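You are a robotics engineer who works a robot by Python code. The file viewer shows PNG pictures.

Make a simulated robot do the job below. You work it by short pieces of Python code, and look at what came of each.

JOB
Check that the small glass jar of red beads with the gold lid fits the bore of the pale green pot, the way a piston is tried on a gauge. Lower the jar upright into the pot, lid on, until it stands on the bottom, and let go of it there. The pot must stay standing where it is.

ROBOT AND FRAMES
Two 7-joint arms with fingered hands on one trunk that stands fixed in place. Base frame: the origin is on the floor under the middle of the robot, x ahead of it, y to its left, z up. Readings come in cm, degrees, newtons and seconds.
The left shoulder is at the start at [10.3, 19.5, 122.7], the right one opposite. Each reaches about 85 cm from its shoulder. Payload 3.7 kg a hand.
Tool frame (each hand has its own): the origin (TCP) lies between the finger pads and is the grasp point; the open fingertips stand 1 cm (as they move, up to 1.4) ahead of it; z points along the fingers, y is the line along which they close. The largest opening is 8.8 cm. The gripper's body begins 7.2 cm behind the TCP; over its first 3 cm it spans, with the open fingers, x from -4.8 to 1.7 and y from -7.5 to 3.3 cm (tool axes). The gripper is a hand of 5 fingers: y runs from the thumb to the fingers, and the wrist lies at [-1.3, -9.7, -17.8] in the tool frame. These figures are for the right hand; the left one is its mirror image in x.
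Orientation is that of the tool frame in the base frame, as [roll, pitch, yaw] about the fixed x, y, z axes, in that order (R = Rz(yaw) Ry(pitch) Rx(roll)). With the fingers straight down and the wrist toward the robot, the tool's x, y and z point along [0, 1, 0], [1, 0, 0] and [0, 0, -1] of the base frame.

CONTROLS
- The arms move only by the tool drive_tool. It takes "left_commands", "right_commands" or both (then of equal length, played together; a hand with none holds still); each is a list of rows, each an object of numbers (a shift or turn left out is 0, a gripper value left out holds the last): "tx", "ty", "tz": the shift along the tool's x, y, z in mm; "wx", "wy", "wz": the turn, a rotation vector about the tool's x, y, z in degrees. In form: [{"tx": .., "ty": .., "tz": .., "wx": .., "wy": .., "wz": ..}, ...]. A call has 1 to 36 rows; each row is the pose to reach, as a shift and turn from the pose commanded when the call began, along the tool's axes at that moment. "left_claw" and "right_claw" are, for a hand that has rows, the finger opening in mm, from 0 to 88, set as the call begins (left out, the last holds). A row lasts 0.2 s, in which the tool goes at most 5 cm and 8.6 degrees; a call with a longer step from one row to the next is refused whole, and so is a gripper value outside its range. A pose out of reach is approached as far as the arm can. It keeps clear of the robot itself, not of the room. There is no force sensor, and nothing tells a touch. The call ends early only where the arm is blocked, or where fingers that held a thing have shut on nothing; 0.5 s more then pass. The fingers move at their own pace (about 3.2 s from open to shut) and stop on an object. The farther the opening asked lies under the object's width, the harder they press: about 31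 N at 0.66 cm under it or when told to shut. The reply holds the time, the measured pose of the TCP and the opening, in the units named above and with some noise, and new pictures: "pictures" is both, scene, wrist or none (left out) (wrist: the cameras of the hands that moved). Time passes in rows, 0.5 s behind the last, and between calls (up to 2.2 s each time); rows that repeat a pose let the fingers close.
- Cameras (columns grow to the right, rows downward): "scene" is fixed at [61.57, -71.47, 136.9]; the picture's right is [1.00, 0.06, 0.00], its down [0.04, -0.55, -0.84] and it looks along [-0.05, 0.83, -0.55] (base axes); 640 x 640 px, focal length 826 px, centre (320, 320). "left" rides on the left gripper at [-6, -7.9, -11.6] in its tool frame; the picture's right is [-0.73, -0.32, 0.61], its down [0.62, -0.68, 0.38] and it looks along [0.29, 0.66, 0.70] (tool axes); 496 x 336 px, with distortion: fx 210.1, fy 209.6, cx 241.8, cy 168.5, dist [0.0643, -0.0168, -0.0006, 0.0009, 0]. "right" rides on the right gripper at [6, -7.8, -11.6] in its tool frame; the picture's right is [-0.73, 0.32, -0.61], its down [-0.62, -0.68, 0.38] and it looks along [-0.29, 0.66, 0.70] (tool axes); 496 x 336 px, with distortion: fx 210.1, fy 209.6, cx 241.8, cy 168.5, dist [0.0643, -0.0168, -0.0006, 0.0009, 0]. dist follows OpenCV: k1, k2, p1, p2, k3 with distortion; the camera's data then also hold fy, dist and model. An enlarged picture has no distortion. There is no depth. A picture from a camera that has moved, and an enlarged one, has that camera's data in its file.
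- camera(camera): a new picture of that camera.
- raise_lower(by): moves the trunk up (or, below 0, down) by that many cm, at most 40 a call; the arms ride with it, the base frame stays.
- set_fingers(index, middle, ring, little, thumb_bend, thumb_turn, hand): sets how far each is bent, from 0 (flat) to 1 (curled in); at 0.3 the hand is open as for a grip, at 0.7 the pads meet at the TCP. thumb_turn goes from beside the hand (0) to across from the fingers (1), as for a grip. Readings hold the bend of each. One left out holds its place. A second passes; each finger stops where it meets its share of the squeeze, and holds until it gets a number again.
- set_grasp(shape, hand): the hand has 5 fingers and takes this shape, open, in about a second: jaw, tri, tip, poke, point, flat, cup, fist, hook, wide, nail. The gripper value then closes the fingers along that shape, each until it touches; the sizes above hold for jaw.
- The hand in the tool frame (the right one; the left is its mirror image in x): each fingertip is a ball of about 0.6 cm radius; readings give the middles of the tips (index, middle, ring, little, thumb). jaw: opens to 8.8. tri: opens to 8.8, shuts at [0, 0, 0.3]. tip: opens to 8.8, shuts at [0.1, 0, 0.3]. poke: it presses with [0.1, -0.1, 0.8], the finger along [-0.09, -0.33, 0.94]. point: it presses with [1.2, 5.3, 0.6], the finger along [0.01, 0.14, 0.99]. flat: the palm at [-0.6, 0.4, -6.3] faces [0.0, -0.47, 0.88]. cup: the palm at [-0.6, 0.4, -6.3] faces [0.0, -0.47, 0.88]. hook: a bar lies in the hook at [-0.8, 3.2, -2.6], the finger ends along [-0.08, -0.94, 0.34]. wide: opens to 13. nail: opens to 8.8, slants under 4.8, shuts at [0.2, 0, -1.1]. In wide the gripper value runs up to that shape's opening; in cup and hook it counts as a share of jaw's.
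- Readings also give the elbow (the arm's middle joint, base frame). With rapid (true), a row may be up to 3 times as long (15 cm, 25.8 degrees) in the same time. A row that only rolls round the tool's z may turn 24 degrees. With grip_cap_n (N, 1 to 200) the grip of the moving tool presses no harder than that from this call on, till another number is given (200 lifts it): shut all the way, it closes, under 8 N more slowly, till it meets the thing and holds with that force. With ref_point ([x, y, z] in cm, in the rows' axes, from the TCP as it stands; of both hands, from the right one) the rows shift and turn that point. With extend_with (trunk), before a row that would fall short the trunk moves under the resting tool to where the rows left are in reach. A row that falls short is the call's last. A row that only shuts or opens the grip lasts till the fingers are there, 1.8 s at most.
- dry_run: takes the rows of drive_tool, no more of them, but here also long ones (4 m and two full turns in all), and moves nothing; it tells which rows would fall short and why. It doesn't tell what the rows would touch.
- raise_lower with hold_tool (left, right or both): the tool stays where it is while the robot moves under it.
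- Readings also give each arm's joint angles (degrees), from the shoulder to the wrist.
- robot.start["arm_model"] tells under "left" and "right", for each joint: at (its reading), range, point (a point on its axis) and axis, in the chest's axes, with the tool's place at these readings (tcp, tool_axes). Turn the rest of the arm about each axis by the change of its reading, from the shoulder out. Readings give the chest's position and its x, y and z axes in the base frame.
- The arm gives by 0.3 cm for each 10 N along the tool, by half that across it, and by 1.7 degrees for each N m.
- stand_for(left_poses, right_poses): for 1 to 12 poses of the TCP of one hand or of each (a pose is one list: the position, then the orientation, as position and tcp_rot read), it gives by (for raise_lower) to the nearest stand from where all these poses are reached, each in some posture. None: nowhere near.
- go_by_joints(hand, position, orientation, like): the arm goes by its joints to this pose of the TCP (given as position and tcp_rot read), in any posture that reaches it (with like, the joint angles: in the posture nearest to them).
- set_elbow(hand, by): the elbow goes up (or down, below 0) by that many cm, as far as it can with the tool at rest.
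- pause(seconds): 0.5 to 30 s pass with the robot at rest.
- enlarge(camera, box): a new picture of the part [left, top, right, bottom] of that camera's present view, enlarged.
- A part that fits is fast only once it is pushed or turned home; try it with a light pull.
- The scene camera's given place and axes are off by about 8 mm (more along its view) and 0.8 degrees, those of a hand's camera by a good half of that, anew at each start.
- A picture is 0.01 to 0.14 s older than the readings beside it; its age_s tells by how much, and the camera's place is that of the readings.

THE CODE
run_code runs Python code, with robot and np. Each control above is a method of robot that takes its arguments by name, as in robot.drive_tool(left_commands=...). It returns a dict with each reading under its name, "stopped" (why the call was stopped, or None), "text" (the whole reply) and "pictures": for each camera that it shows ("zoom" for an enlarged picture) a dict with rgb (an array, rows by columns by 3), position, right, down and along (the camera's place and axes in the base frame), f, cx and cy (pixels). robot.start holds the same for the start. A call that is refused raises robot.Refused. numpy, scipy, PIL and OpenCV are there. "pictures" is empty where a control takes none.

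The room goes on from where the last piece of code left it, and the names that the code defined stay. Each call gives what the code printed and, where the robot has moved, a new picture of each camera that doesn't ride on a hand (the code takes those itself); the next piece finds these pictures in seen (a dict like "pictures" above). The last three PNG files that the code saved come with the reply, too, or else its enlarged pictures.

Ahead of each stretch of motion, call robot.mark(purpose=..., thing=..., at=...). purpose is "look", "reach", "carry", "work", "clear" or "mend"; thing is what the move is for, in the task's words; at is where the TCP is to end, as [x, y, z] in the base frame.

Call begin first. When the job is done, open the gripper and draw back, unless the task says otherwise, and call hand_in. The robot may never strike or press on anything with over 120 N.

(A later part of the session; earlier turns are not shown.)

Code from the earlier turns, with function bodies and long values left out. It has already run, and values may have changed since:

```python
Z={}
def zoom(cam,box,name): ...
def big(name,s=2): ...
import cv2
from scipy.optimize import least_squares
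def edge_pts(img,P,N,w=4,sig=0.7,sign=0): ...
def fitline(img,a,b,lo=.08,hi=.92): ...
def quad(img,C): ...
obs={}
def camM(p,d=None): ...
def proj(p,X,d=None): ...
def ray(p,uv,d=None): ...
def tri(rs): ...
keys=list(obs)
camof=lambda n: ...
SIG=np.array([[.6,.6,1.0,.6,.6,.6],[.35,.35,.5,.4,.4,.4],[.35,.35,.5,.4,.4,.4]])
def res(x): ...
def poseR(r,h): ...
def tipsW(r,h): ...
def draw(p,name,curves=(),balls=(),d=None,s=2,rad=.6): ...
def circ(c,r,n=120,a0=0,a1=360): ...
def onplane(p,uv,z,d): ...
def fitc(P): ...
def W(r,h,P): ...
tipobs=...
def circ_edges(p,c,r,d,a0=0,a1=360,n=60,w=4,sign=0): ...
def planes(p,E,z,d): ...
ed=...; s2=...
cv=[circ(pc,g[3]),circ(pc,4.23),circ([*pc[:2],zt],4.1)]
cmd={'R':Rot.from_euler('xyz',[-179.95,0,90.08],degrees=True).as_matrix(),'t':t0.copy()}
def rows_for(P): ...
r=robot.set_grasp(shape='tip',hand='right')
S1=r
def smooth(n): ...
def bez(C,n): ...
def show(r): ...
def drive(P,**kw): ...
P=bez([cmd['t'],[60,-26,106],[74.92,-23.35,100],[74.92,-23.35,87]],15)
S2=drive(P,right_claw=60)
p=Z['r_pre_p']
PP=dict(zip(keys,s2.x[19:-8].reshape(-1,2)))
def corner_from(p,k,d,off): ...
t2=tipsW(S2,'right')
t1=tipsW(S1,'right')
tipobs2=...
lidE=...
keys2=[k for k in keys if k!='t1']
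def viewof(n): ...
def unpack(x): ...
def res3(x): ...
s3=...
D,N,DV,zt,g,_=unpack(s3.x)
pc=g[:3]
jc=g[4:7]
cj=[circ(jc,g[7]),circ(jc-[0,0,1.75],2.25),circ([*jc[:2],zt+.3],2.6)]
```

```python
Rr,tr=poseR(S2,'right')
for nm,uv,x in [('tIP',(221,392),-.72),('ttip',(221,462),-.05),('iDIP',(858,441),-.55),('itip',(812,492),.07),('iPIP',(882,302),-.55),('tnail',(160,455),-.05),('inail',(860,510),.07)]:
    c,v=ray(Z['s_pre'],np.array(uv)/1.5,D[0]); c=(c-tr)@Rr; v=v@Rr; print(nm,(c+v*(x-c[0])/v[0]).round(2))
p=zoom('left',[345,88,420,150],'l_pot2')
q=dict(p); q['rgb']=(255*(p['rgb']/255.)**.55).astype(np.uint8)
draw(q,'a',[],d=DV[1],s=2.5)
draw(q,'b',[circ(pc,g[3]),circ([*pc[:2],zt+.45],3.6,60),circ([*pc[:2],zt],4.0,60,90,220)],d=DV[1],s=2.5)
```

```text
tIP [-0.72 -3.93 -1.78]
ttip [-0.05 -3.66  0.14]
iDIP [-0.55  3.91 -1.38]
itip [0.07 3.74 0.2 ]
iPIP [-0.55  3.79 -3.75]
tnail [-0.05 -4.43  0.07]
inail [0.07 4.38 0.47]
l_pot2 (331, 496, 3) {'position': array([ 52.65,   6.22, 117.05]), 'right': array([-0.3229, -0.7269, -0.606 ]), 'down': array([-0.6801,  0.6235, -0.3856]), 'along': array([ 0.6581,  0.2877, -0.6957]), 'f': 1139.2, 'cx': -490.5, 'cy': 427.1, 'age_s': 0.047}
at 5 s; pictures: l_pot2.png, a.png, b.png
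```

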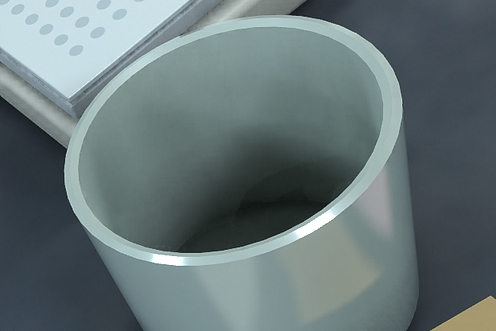

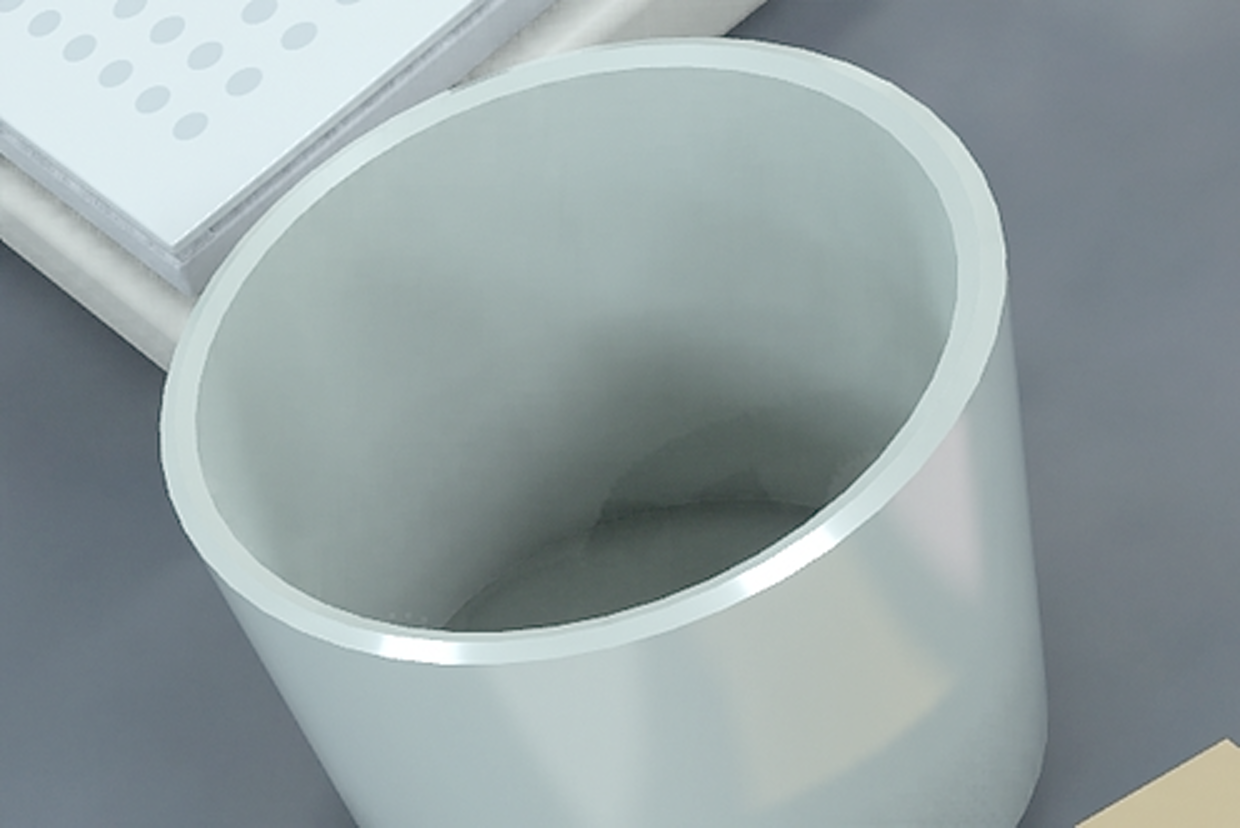

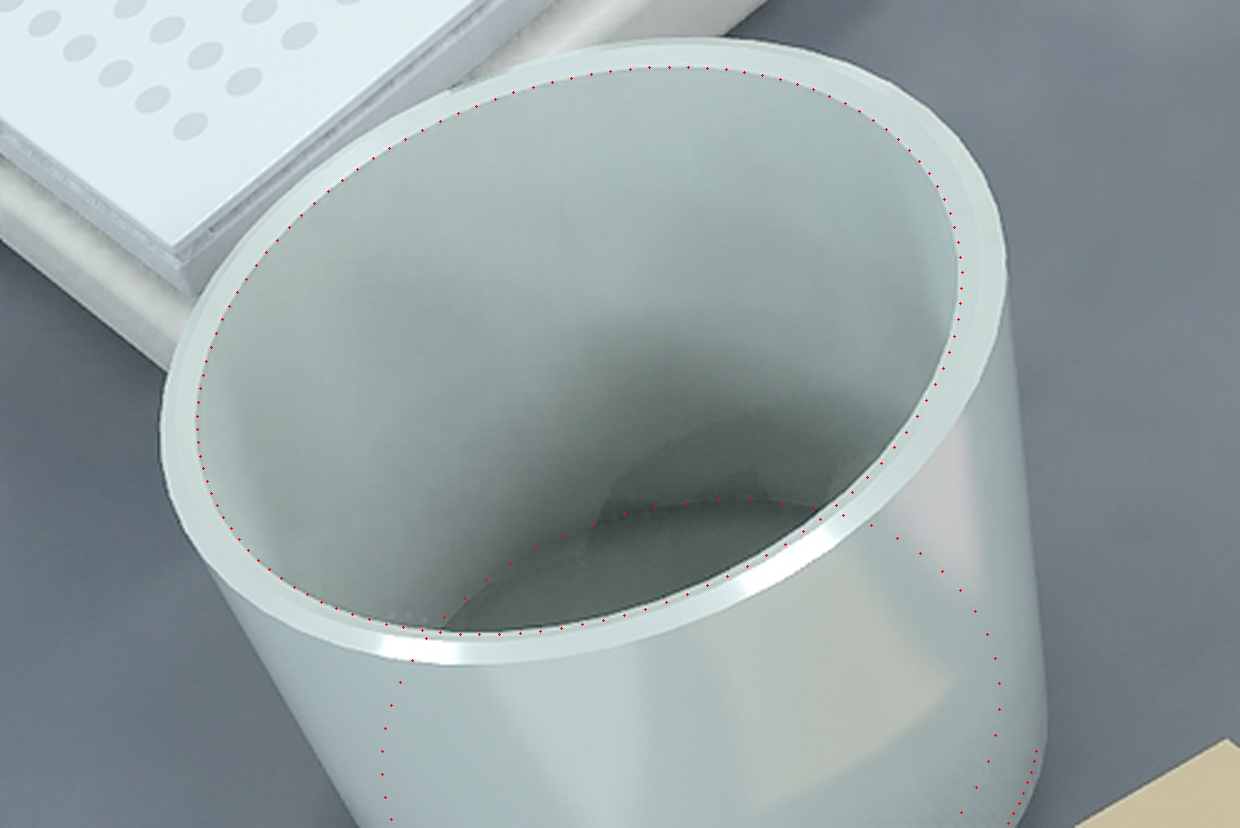

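```python
robot.mark(purpose='reach',thing='small glass jar of beads with the gold lid',at=[74.75,-23.47,83.8])
tg=np.array([74.75,-23.46,83.82])
S3=drive(bez([cmd['t'],tg],4),right_claw=53)
zoom('scene',[450,490,580,620],'s_g')
zoom('right',[160,140,300,280],'r_g')
draw(Z['s_g'],'a',cj[:1]+[circ(jc-[0,0,.47],2.2,5)],balls=tipsW(S3,'right')[[0,4]],d=D[0],s=1.5)
draw(Z['r_g'],'b',cj[:2],balls=tipsW(S3,'right')[[0,4]],d=DV[3],s=2.5)
print(tipsW(S3,'right')[[0,4]])
```

```text
None {'time_s': 6.3, 'left_position': [60.5, 12.09, 105.47], 'right_position': [74.7, -23.58, 83.83], 'right_tcp_rot': [-179.8, 0.0, 90.1], 'right_opening': 5.2, 'right_shape': 'tip', 'right_bend': [0.46, 0.93, 0.95, 0.96, 0.46, 0.99], 'right_fingertips': [[0.0, 3.18, 0.29], [-0.71, -0.23, -3.98], [-2.07, -0.6, -4.7], [-3.09, -0.71, -5.25], [-0.01, -3.3, 0.27]], 'right_joint angles': [59.3, 25.4, -43.4, 58.0, 33.6, -54.4, 21.5], 'right_elbow': [35.12, -32.25, 104.17], 'chest position': [8.24, -0.01, 122.92]}
s_g (640, 640, 3) {'position': array([ 61.57, -71.47, 136.9 ]), 'right': array([0.9979, 0.0649, 0.    ]), 'down': array([ 0.0357, -0.5483, -0.8355]), 'along': array([-0.0542,  0.8337, -0.5495]), 'f': 4066.6, 'cx': -640.0, 'cy': -836.9, 'age_s': 0.103}
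r_g (331, 496, 3) {'position': array([ 66.83, -17.62,  95.47]), 'right': array([ 0.3254, -0.7258,  0.606 ]), 'down': array([-0.6811, -0.6246, -0.3823]), 'along': array([ 0.6559, -0.2883, -0.6976]), 'f': 501.2, 'cx': 275.6, 'cy': 67.9, 'age_s': 0.039}
[[ 77.8789635  -23.57445166  83.5289015 ]
 [ 71.39910011 -23.59576118  83.57152079]]
at 6 s; pictures: scene, r_g.png, a.png, b.png
```

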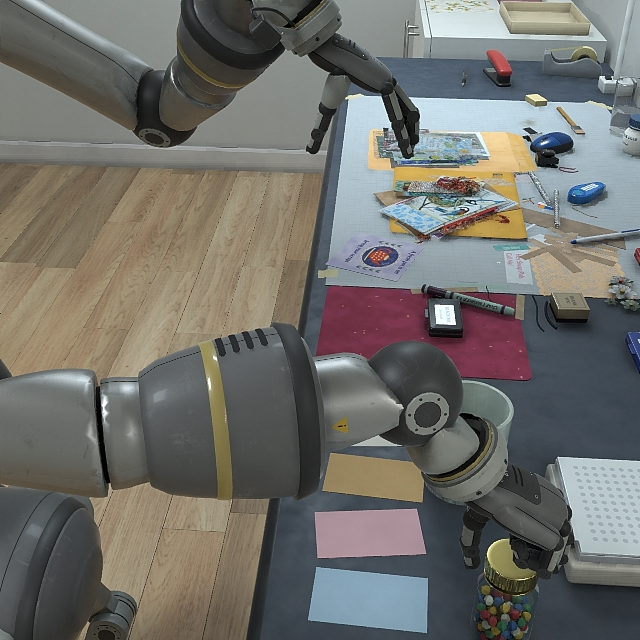

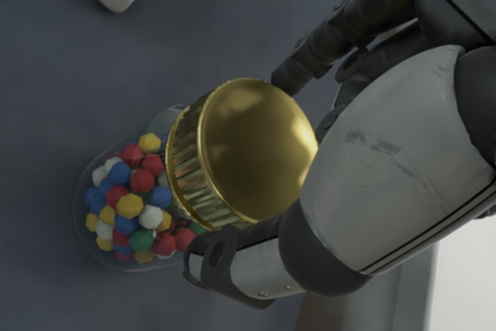

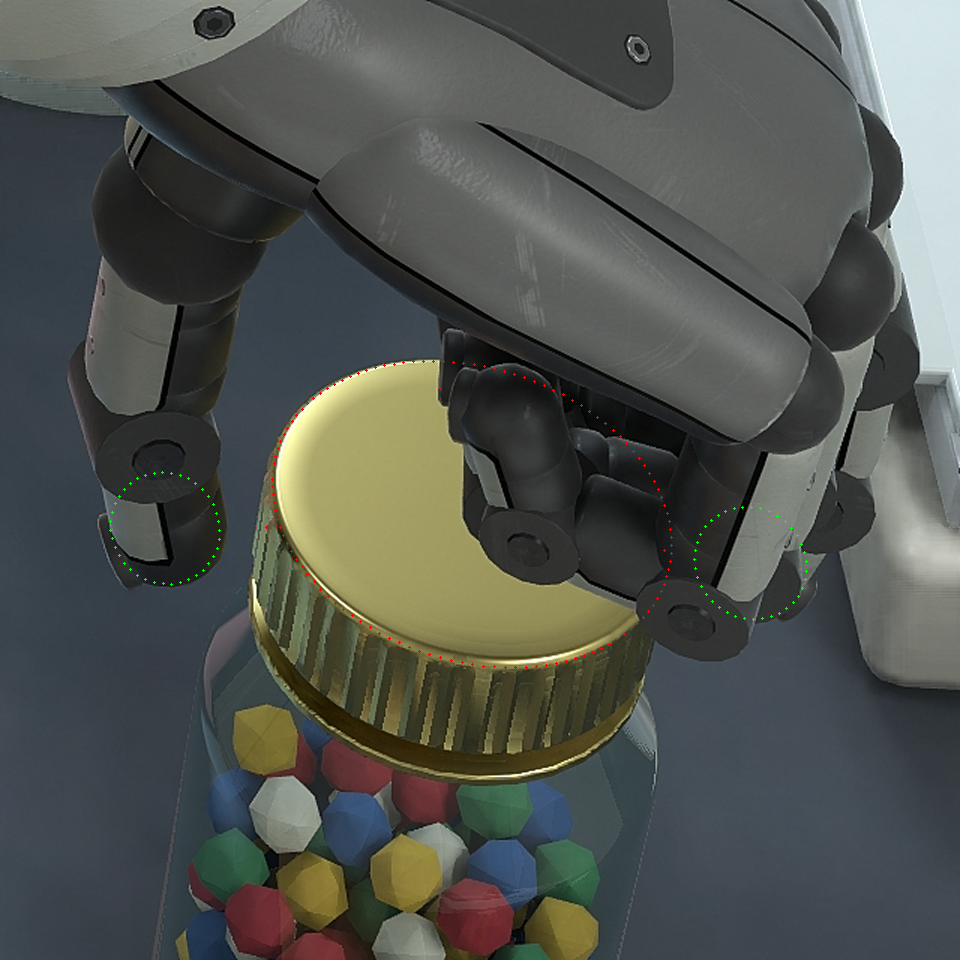

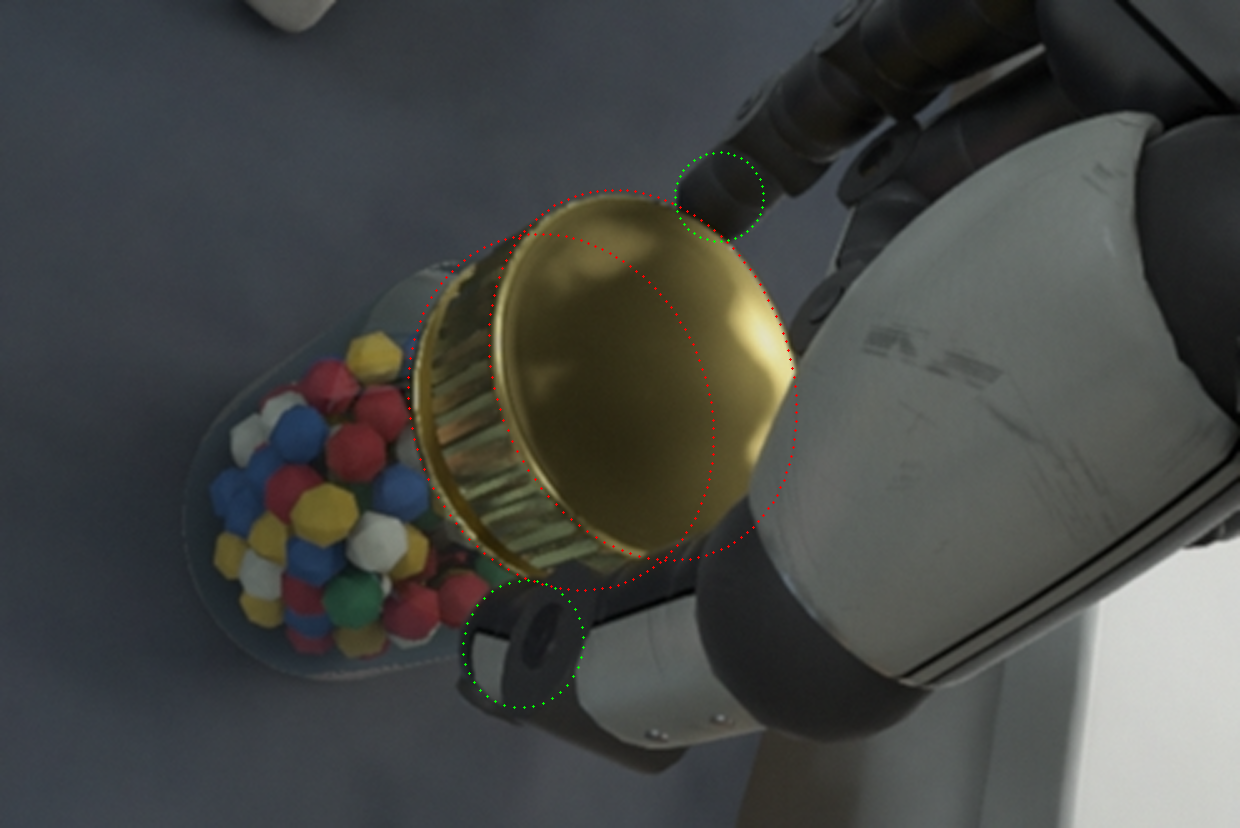

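```python
tg=cmd['t']+[.05,.08,0]
S4=drive([tg,tg],right_claw=0,grip_cap_n=12)
zoom('scene',[450,490,580,620],'s_g2')
zoom('right',[160,140,300,280],'r_g2')
draw(Z['s_g2'],'a',cj[:1],balls=tipsW(S4,'right')[[0,4]],d=D[0],s=1.5)
draw(Z['r_g2'],'b',cj,balls=tipsW(S4,'right')[[0,4]],d=DV[3],s=2.5)
print(tipsW(S4,'right')[[0,4]])
```

```text
None {'time_s': 8.0, 'left_position': [60.51, 12.1, 105.46], 'right_position': [74.8, -23.49, 83.98], 'right_tcp_rot': [-179.9, 0.0, 90.1], 'right_opening': 3.69, 'right_shape': 'tip', 'right_bend': [0.54, 0.98, 0.99, 1.0, 0.54, 1.0], 'right_fingertips': [[0.08, 2.3, 0.31], [-0.67, -0.3, -4.6], [-2.11, -0.57, -5.14], [-3.07, -0.73, -5.63], [-0.02, -2.64, 0.18]], 'right_joint angles': [59.4, 25.2, -43.4, 57.8, 33.5, -54.4, 21.5], 'right_elbow': [35.31, -31.74, 104.11], 'chest position': [8.25, 0.0, 122.92]}
s_g2 (640, 640, 3) {'position': array([ 61.57, -71.47, 136.9 ]), 'right': array([0.9979, 0.0649, 0.    ]), 'down': array([ 0.0357, -0.5483, -0.8355]), 'along': array([-0.0542,  0.8337, -0.5495]), 'f': 4066.6, 'cx': -640.0, 'cy': -836.9, 'age_s': 0.063}
r_g2 (331, 496, 3) {'position': array([ 66.97, -17.45,  95.45]), 'right': array([ 0.324 , -0.7253,  0.6074]), 'down': array([-0.6813, -0.6243, -0.3821]), 'along': array([ 0.6564, -0.29  , -0.6965]), 'f': 501.2, 'cx': 275.6, 'cy': 67.9, 'age_s': 0.033}
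[[ 77.09931232 -23.40598682  83.66598622]
 [ 72.15972879 -23.51460818  83.80460794]]
at 8 s; pictures: scene, r_g2.png, a.png, b.png
```

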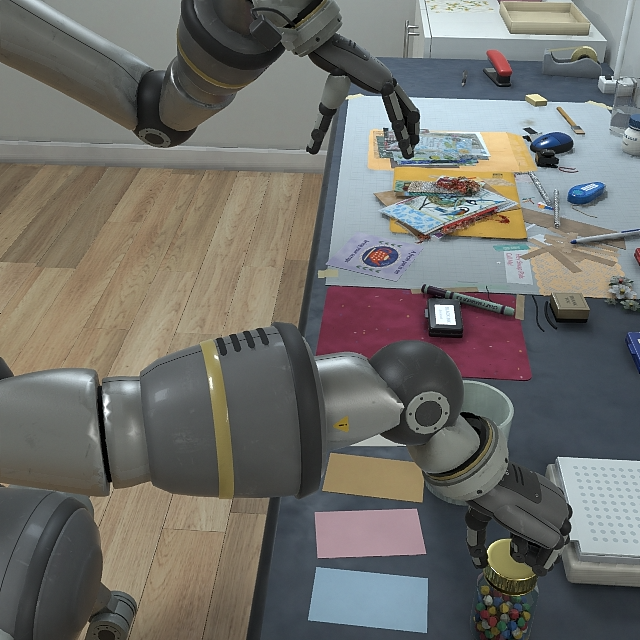

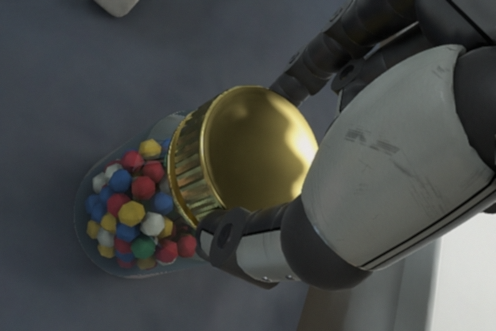

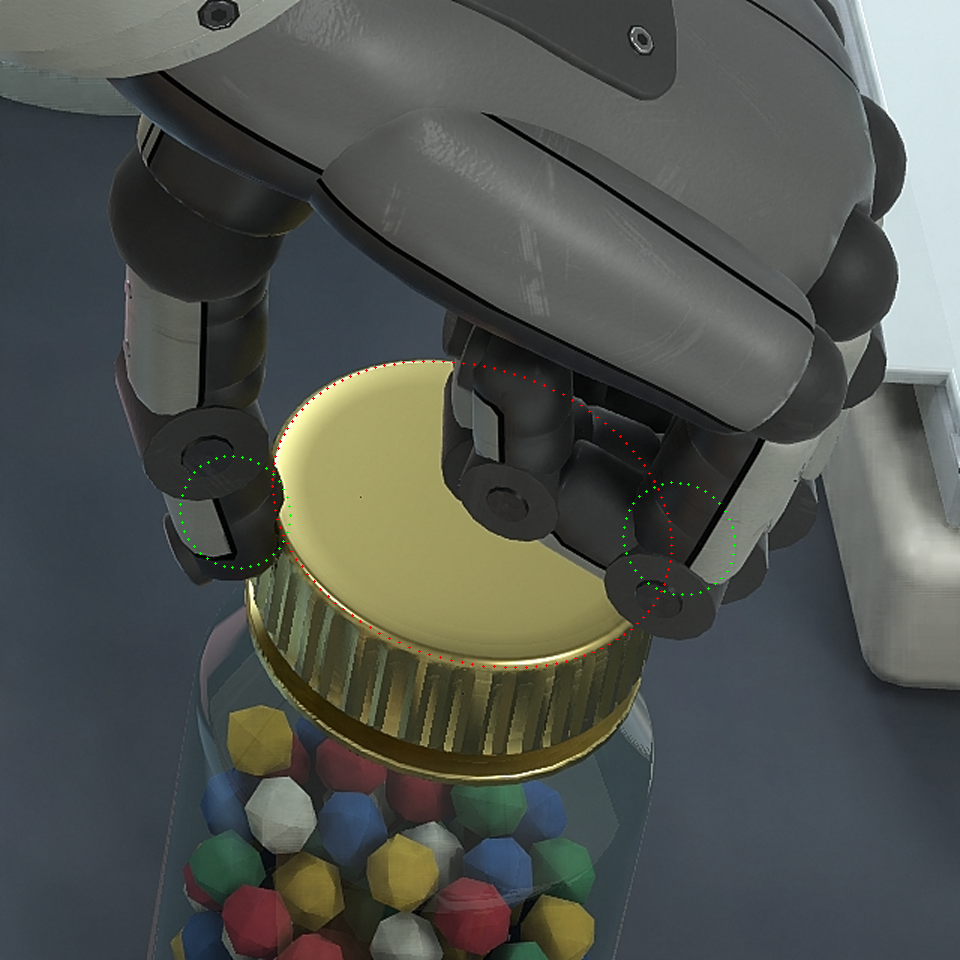

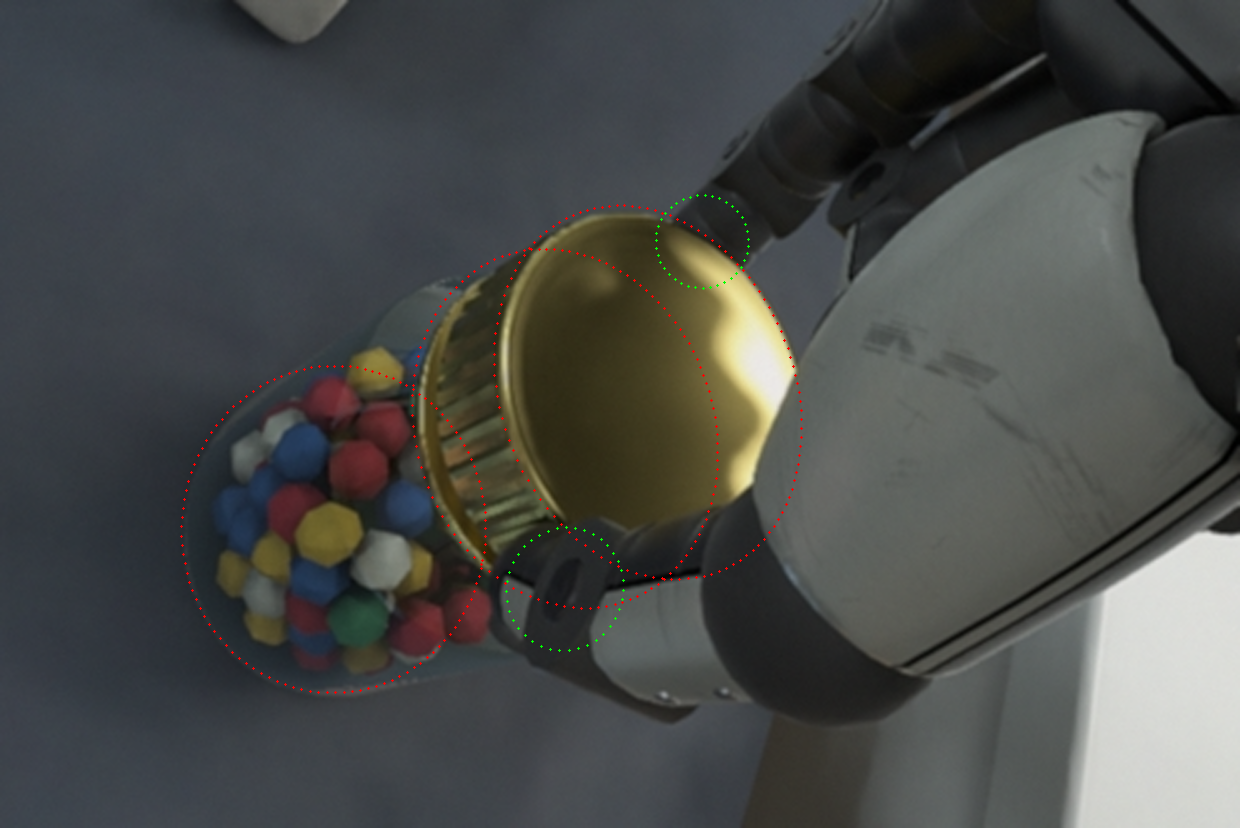

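```python
tgrip=cmd['t'].copy()
robot.mark(purpose='carry',thing='small glass jar of beads with the gold lid',at=[72.95,-4.5,84.3])
S5=drive(bez([cmd['t'],cmd['t']+[0,0,2.0]],4))
zoom('scene',[450,490,580,620],'s_l1')
zoom('right',[160,140,300,280],'r_l1')
up=np.array([-.04,0,2.0])
draw(Z['s_l1'],'a',[c+up for c in cj[:2]],balls=tipsW(S5,'right')[[0,4]],d=D[0],s=1.5)
draw(Z['r_l1'],'b',[c+up for c in cj],balls=tipsW(S5,'right')[[0,4]],d=DV[3],s=2.5)
def shift(a,b,box):
    x0,y0,x1,y1=box
    A=Z[a]['rgb'].astype(np.float32);B=Z[b]['rgb'].astype(np.float32)
    m=cv2.matchTemplate(B,A[y0:y1,x0:x1],cv2.TM_CCOEFF_NORMED); _,v,_,(x,y)=cv2.minMaxLoc(m)
    f=lambda l,c,r:0.5*(l-r)/(l-2*c+r)
    return np.round([x-x0+f(*m[y,x-1:x+2]),y-y0+f(*m[y-1:y+2,x]),v],2)
print(shift('r_g2','r_l1',(85,145,165,260)),shift('r_g2','r_l1',(165,100,225,200)))
```

```text
None {'time_s': 9.1, 'left_position': [60.51, 12.1, 105.46], 'right_position': [74.84, -23.34, 85.81], 'right_tcp_rot': [-179.9, 0.0, 90.1], 'right_opening': 3.69, 'right_shape': 'tip', 'right_bend': [0.54, 1.0, 1.0, 1.0, 0.55, 1.0], 'right_fingertips': [[0.08, 2.3, 0.31], [-0.71, -0.17, -4.89], [-2.06, -0.49, -5.48], [-3.07, -0.52, -5.89], [-0.02, -2.64, 0.18]], 'right_joint angles': [60.0, 26.1, -42.9, 60.7, 33.7, -57.3, 22.1], 'right_elbow': [35.62, -32.4, 104.44], 'chest position': [8.25, 0.0, 122.93]}
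s_l1 (640, 640, 3) {'position': array([ 61.57, -71.47, 136.9 ]), 'right': array([0.9979, 0.0649, 0.    ]), 'down': array([ 0.0357, -0.5483, -0.8355]), 'along': array([-0.0542,  0.8337, -0.5495]), 'f': 4066.6, 'cx': -640.0, 'cy': -836.9, 'age_s': 0.093}
r_l1 (331, 496, 3) {'position': array([ 66.9 , -17.27,  97.43]), 'right': array([ 0.3252, -0.724 ,  0.6083]), 'down': array([-0.6797, -0.6262, -0.3819]), 'along': array([ 0.6574, -0.2893, -0.6957]), 'f': 501.2, 'cx': 275.6, 'cy': 67.9, 'age_s': 0.028}
[-0.06  0.7   0.98] [-0.04 -0.06  0.97]
at 9 s; pictures: scene, r_l1.png, a.png, b.png
```

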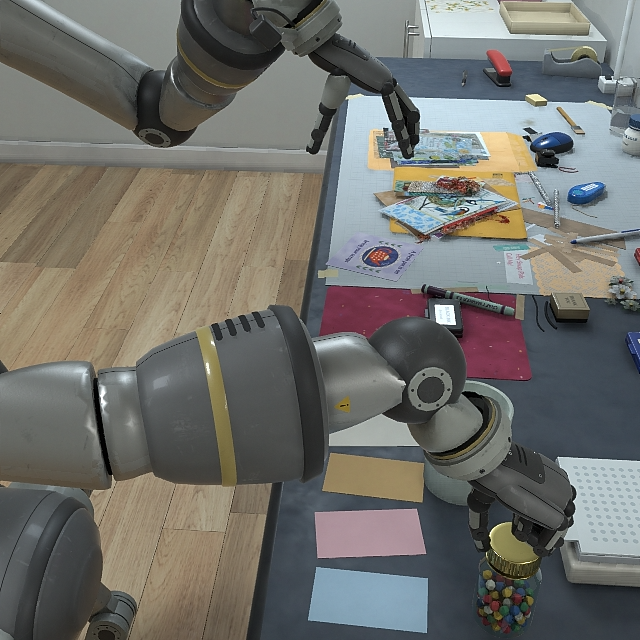

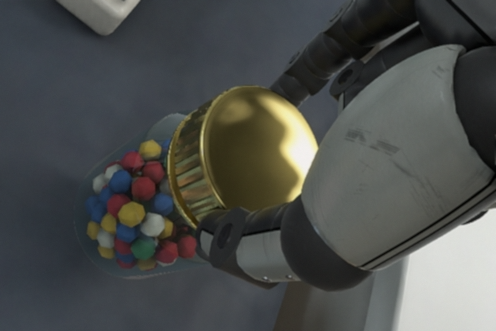

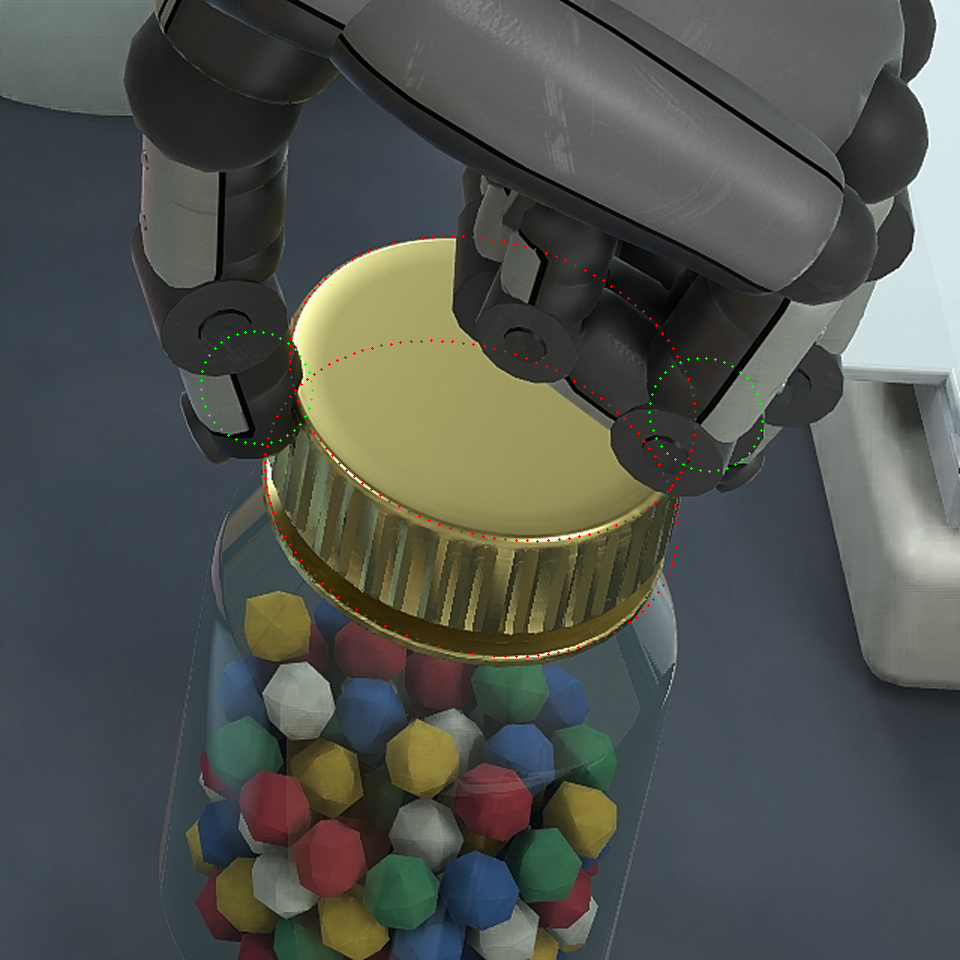

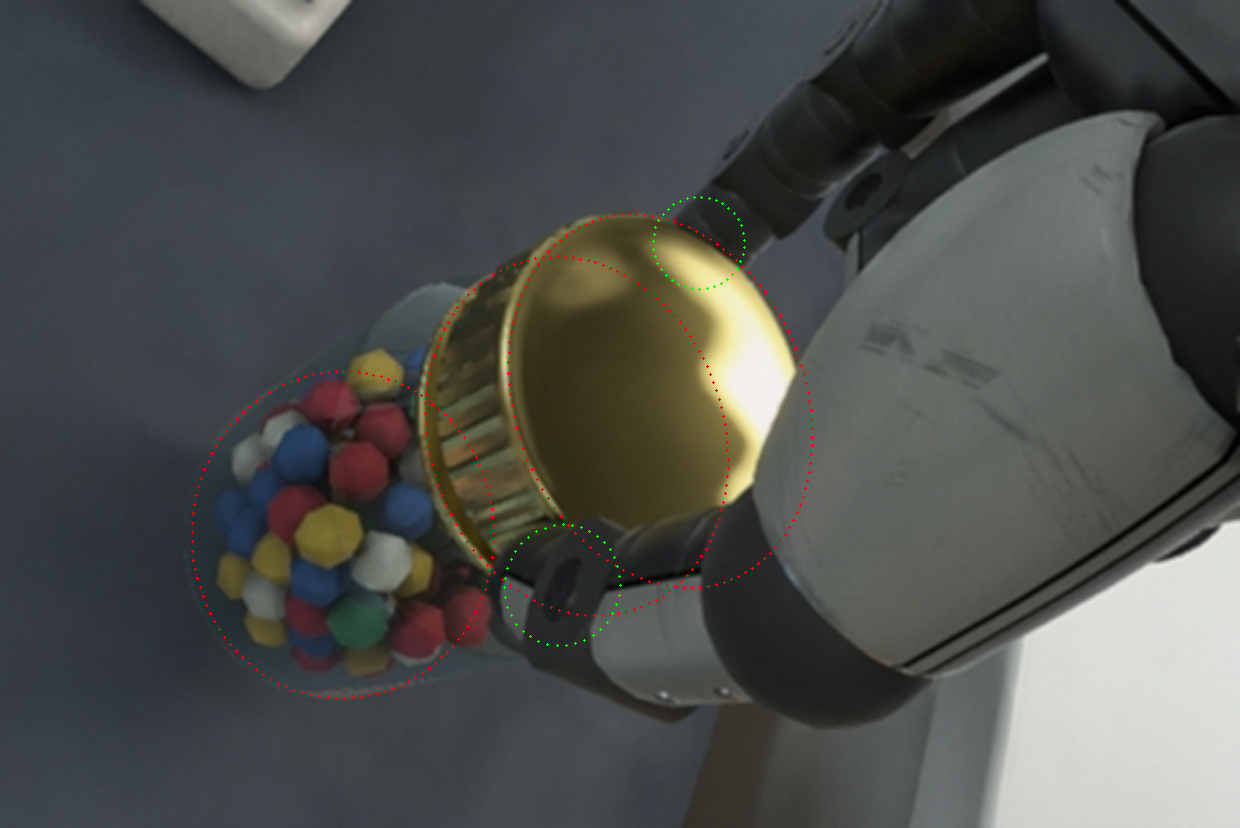

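```python
a=cmd['t'].copy(); b=np.array([72.93,-4.44,95.0])
P=bez([a,[a[0],a[1],98.5],[74,-15,98.5],[b[0],b[1],99],b],15)
print(P.round(1))
S6=drive(P)
zoom('scene',[410,290,550,430],'s_o')
zoom('right',[120,130,300,300],'r_o')
zoom('left',[320,20,496,180],'l_o')
zoom('right',[160,140,300,280],'r_o2')
print(shift('r_g2','r_o2',(85,145,165,260)),shift('r_g2','r_o2',(165,100,225,200)))
up=cmd['t']-tgrip+[-.04,0,0]
cvp=[circ(pc,g[3])]
draw(Z['s_o'],'a',[c+up for c in cj]+cvp,d=D[0],s=1.5)
draw(Z['r_o'],'b',[c+up for c in cj]+cvp,d=DV[3],s=2.5)
draw(Z['l_o'],'c',[c+up for c in cj]+cvp,d=DV[1],s=2.5)
```

```text
[[ 74.8 -23.4  86.2]
 [ 74.8 -23.3  87.2]
 [ 74.8 -23.2  88.7]
 [ 74.7 -22.8  90.6]
 [ 74.7 -21.9  92.8]
 [ 74.5 -20.3  94.8]
 [ 74.3 -18.1  96.4]
 [ 74.  -15.6  97.3]
 [ 73.8 -12.9  97.8]
 [ 73.5 -10.4  97.9]
 [ 73.3  -8.1  97.6]
 [ 73.1  -6.2  97.1]
 [ 73.   -4.9  96.2]
 [ 72.9  -4.5  95.4]
 [ 72.9  -4.4  95. ]]
None {'time_s': 12.6, 'left_position': [60.51, 12.11, 105.46], 'right_position': [72.77, -4.4, 95.15], 'right_tcp_rot': [-179.9, 0.0, 90.1], 'right_opening': 3.69, 'right_shape': 'tip', 'right_bend': [0.54, 1.0, 1.0, 1.0, 0.54, 1.0], 'right_fingertips': [[0.08, 2.3, 0.31], [-0.71, -0.17, -4.89], [-2.06, -0.49, -5.48], [-3.07, -0.52, -5.89], [-0.02, -2.64, 0.18]], 'right_joint angles': [67.3, 11.4, -48.7, 71.3, 23.0, -77.7, 40.3], 'right_elbow': [39.3, -23.82, 106.56], 'chest position': [8.26, 0.0, 122.91]}
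s_o (640, 640, 3) {'position': array([ 61.57, -71.47, 136.9 ]), 'right': array([0.9979, 0.0649, 0.    ]), 'down': array([ 0.0357, -0.5483, -0.8355]), 'along': array([-0.0542,  0.8337, -0.5495]), 'f': 3776.2, 'cx': -411.4, 'cy': 137.1, 'age_s': 0.063}
r_o (331, 496, 3) {'position': array([ 65.02,   1.48, 106.68]), 'right': array([ 0.3246, -0.726 ,  0.6062]), 'down': array([-0.6807, -0.6244, -0.3831]), 'along': array([ 0.6567, -0.2883, -0.6969]), 'f': 414.9, 'cx': 308.8, 'cy': 75.8, 'age_s': 0.032}
l_o (331, 496, 3) {'position': array([ 52.66,   6.23, 117.04]), 'right': array([-0.3229, -0.727 , -0.6059]), 'down': array([-0.6802,  0.6234, -0.3855]), 'along': array([ 0.658 ,  0.2877, -0.6958]), 'f': 447.4, 'cx': -27.5, 'cy': 306.2, 'age_s': 0.045}
r_o2 (331, 496, 3) {'position': array([ 65.02,   1.48, 106.68]), 'right': array([ 0.3246, -0.726 ,  0.6062]), 'down': array([-0.6807, -0.6244, -0.3831]), 'along': array([ 0.6567, -0.2883, -0.6969]), 'f': 501.2, 'cx': 275.6, 'cy': 67.9, 'age_s': 0.032}
[-2.26 -0.96  0.77] [0.14 0.37 0.59]
at 13 s; pictures: scene, a.png, b.png, c.png
```

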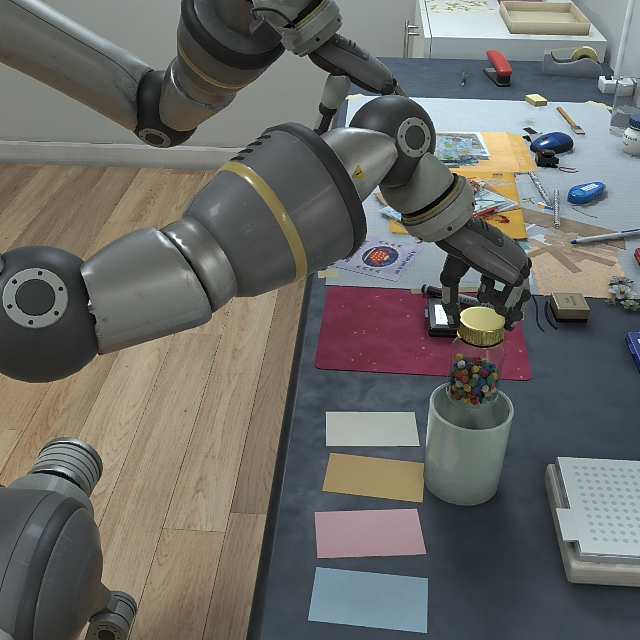

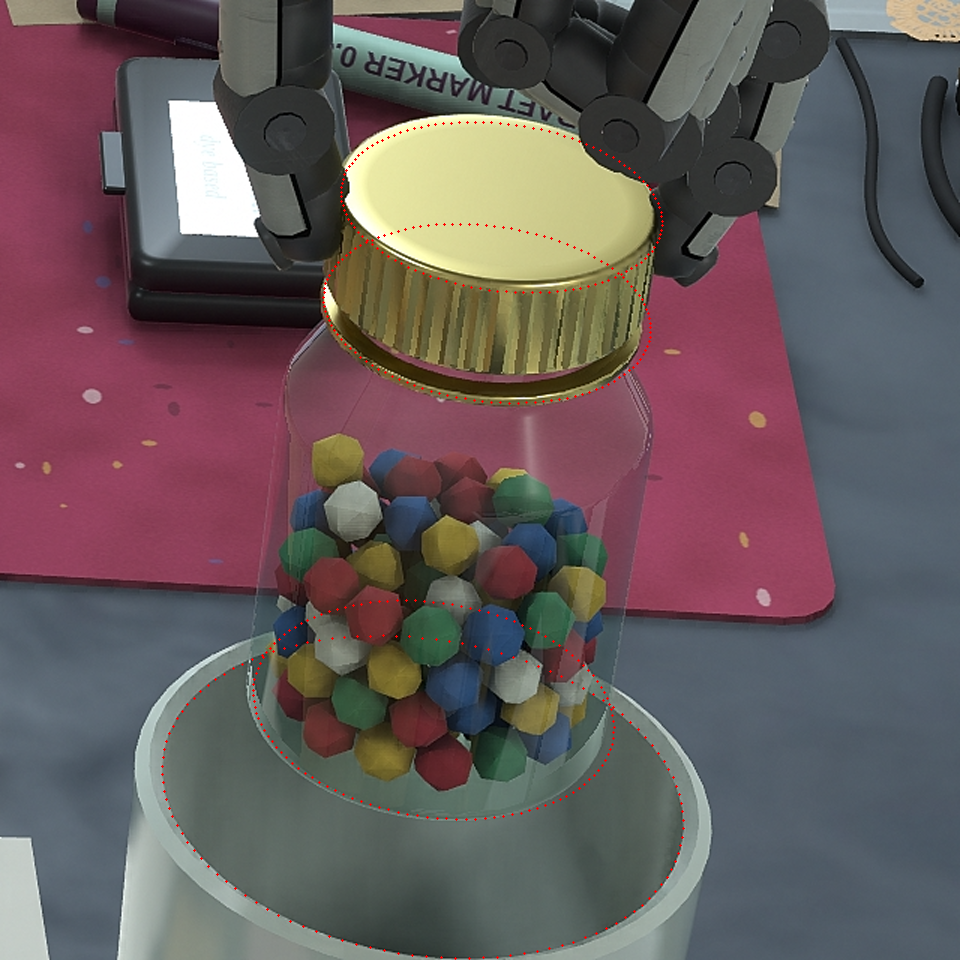

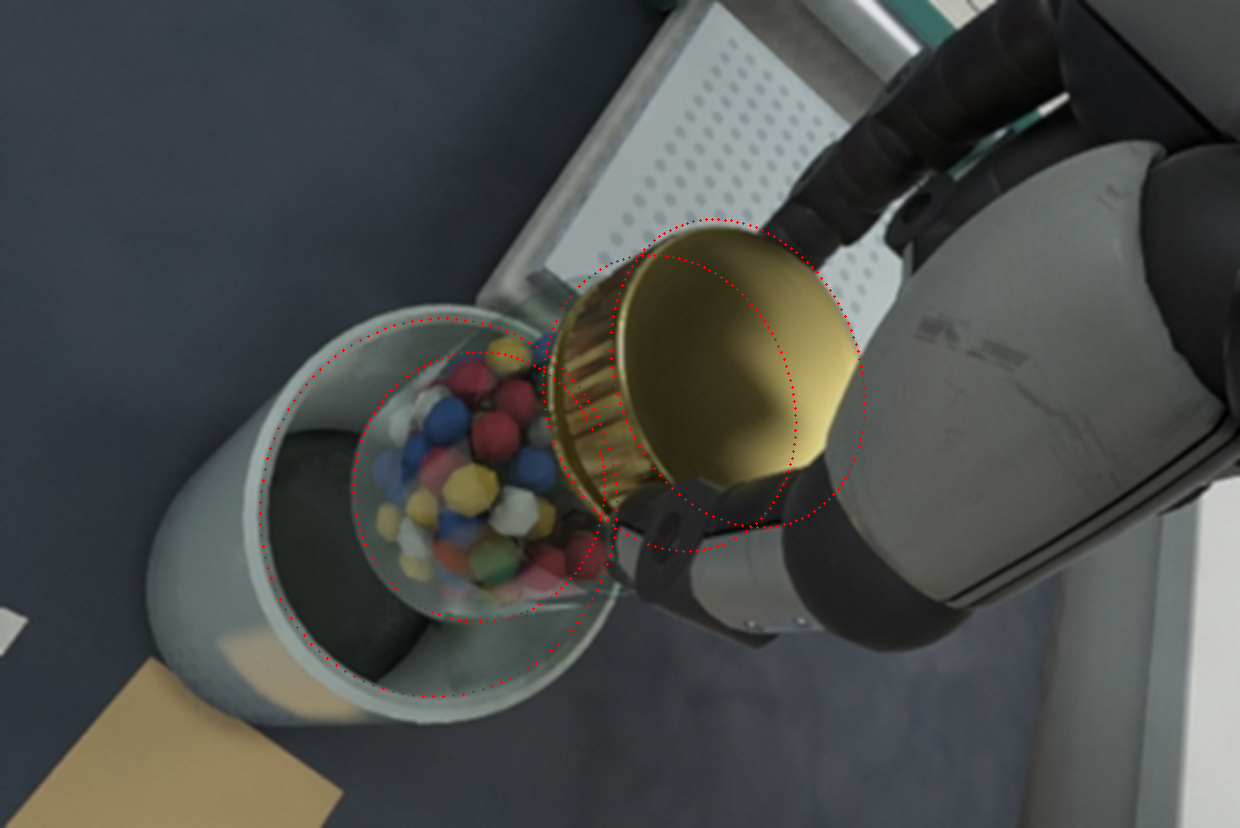

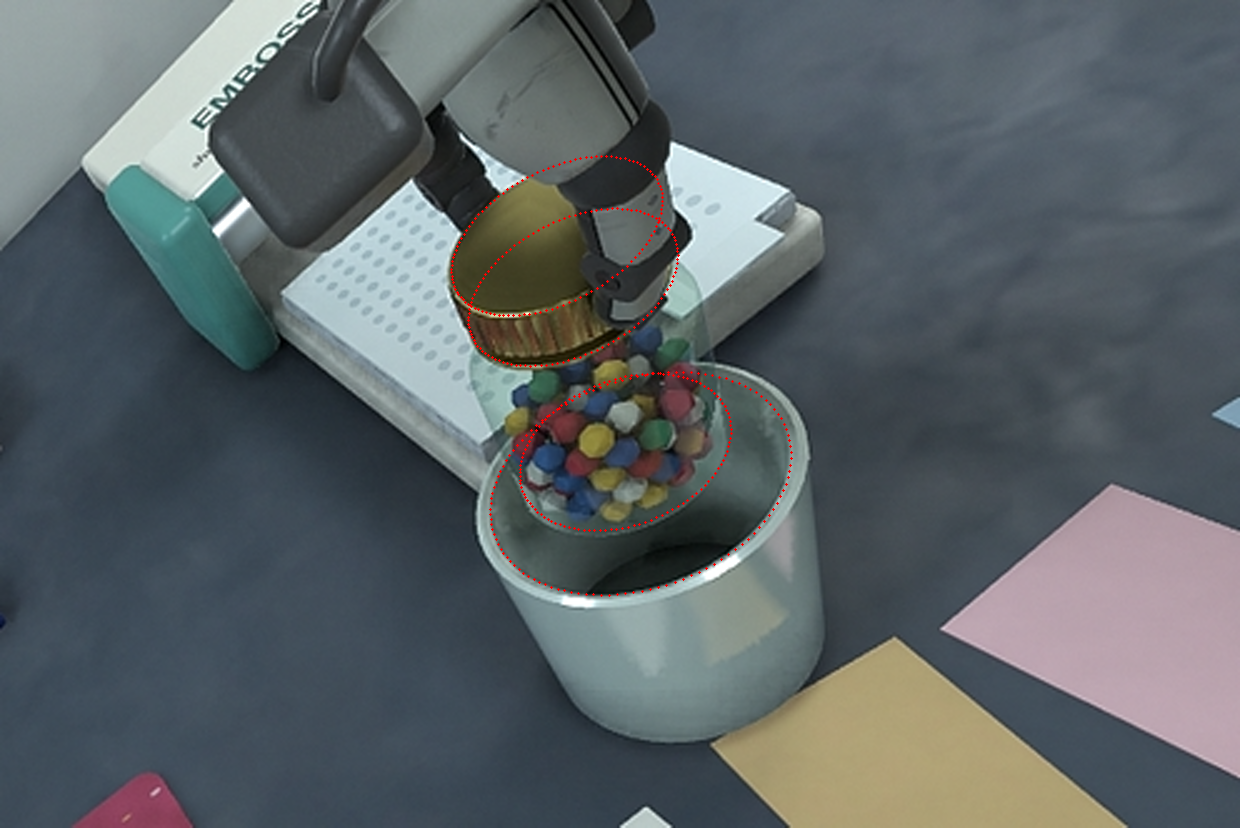

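```python
for nm,uv,y in [('tIP',(285,133),-.68),('ttip',(301,220),0),('iDIP',(733,177),-.55),('itip',(680,240),.07),('t_out',(250,185),0),('i_out',(738,225),0.07)]:
    c,v=ray(Z['s_o'],np.array(uv)/1.5,D[0]); X=c+v*(-4.48+y-c[1])/v[1]; print(nm,(X-[pc[0],pc[1],0]).round(2))
p=zoom('right',[100,180,240,310],'r_bot')
q=dict(p); q['rgb']=(255*(p['rgb']/255.)**.6).astype(np.uint8)
E=circ_edges(p,pc,g[3],DV[3],10,200,50,w=3,sign=1); print('rim',fitc(planes(p,E,pc[2],DV[3])))
Eb=circ_edges(q,[*pc[:2],zt+.5],3.58,DV[3],60,330,80,w=5,sign=1)
draw(q,'a',[circ(pc,g[3]),circ([*pc[:2],zt+.5],3.58,90),circ([*pc[:2],zt],4.0,40,50,240)],d=DV[3],s=2.5)
```

```text
tIP [-3.12 -0.62 96.6 ]
ttip [-2.690e+00  6.000e-02  9.478e+01]
iDIP [ 2.98 -0.49 96.12]
itip [ 2.53  0.13 94.68]
t_out [-3.440e+00  6.000e-02  9.532e+01]
i_out [ 3.28  0.13 94.96]
r_bot (331, 496, 3) {'position': array([ 65.02,   1.48, 106.68]), 'right': array([ 0.3246, -0.726 ,  0.6062]), 'down': array([-0.6807, -0.6244, -0.3831]), 'along': array([ 0.6567, -0.2883, -0.6969]), 'f': 546.3, 'cx': 430.5, 'cy': -29.6, 'age_s': 0.032}
rim (array([72.79102388, -4.46011731]), np.float64(3.735833508299531), np.float64(0.05746637267187323))
at 13 s; pictures: r_bot.png, a.png
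```

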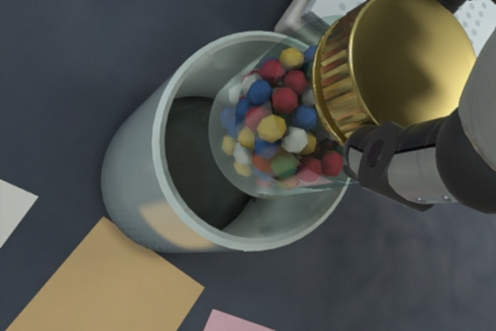

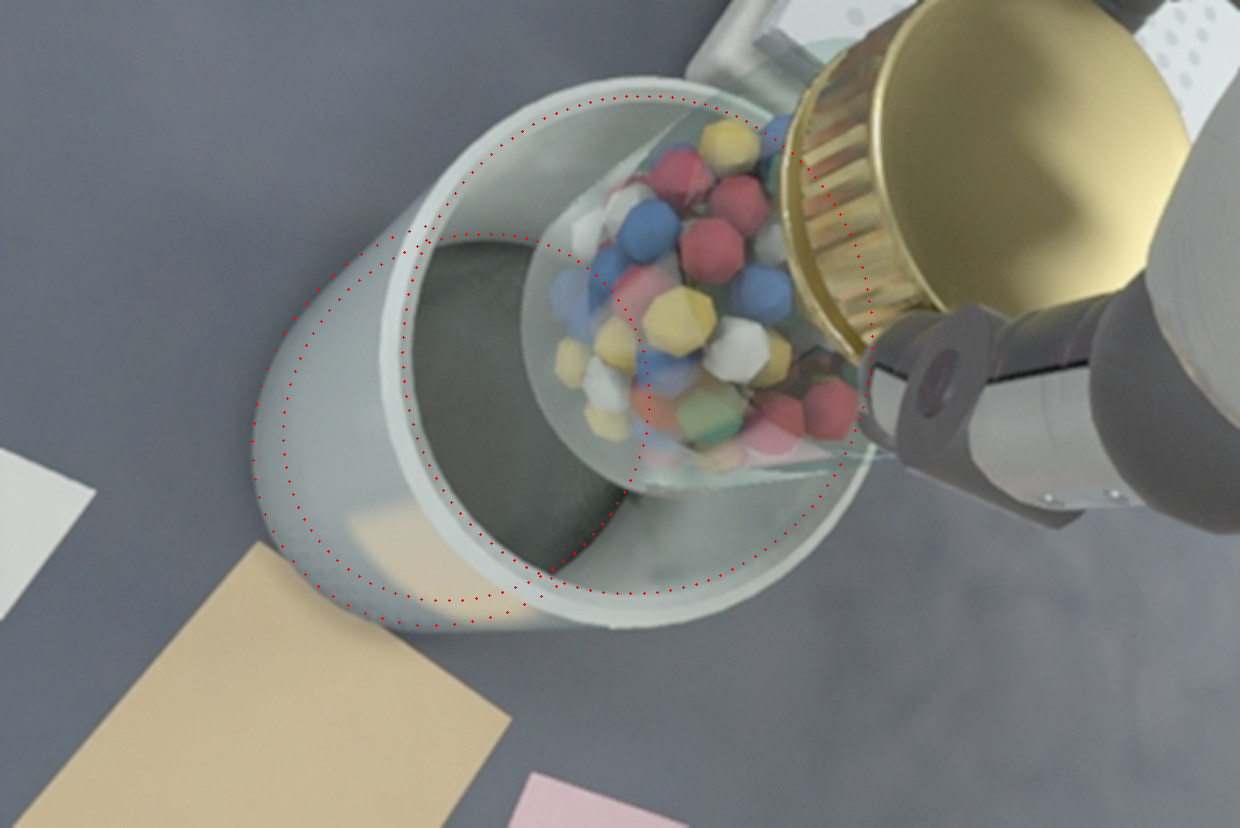

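```python
robot.mark(purpose='carry',thing='small glass jar of beads with the gold lid, into the pale green pot',at=[73.0,-4.5,84.2])
S7=drive(bez([cmd['t'],[73.0,-4.49,84.9]],10))
zoom('scene',[415,355,530,470],'s_i')
zoom('right',[160,140,300,280],'r_i')
zoom('left',[345,88,420,150],'l_i')
up=cmd['t']-tgrip+[-.04,0,0]
draw(Z['s_i'],'a',[cj[0]+up]+cvp,d=D[0],s=1.5)
draw(Z['r_i'],'b',[cj[0]+up]+cvp,d=DV[3],s=2.5)
draw(Z['l_i'],'c',[cj[0]+up]+cvp,d=DV[1],s=2.5)
```

```text
None {'time_s': 14.9, 'left_position': [60.52, 12.11, 105.45], 'right_position': [73.14, -4.39, 84.94], 'right_tcp_rot': [-179.8, 0.0, 90.1], 'right_opening': 3.65, 'right_shape': 'tip', 'right_bend': [0.54, 1.0, 1.0, 1.0, 0.53, 1.0], 'right_fingertips': [[0.08, 2.3, 0.31], [-0.71, -0.17, -4.89], [-2.21, -0.35, -5.55], [-3.07, -0.52, -5.89], [-0.04, -2.74, 0.34]], 'right_joint angles': [61.6, 9.2, -51.7, 60.6, 19.0, -63.9, 41.6], 'right_elbow': [37.17, -22.55, 103.19], 'chest position': [8.27, 0.01, 122.9]}
s_i (640, 640, 3) {'position': array([ 61.57, -71.47, 136.9 ]), 'right': array([0.9979, 0.0649, 0.    ]), 'down': array([ 0.0357, -0.5483, -0.8355]), 'along': array([-0.0542,  0.8337, -0.5495]), 'f': 4597.1, 'cx': -528.7, 'cy': -194.8, 'age_s': 0.071}
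r_i (331, 496, 3) {'position': array([65.17,  1.56, 96.52]), 'right': array([ 0.3233, -0.7265,  0.6062]), 'down': array([-0.682 , -0.6231, -0.3829]), 'along': array([ 0.6559, -0.2897, -0.697 ]), 'f': 501.2, 'cx': 275.6, 'cy': 67.9, 'age_s': 0.04}
l_i (331, 496, 3) {'position': array([ 52.67,   6.23, 117.04]), 'right': array([-0.3229, -0.727 , -0.6059]), 'down': array([-0.6802,  0.6234, -0.3855]), 'along': array([ 0.658 ,  0.2877, -0.6959]), 'f': 1139.2, 'cx': -490.5, 'cy': 427.1, 'age_s': 0.053}
at 15 s; pictures: scene, a.png, b.png, c.png
```

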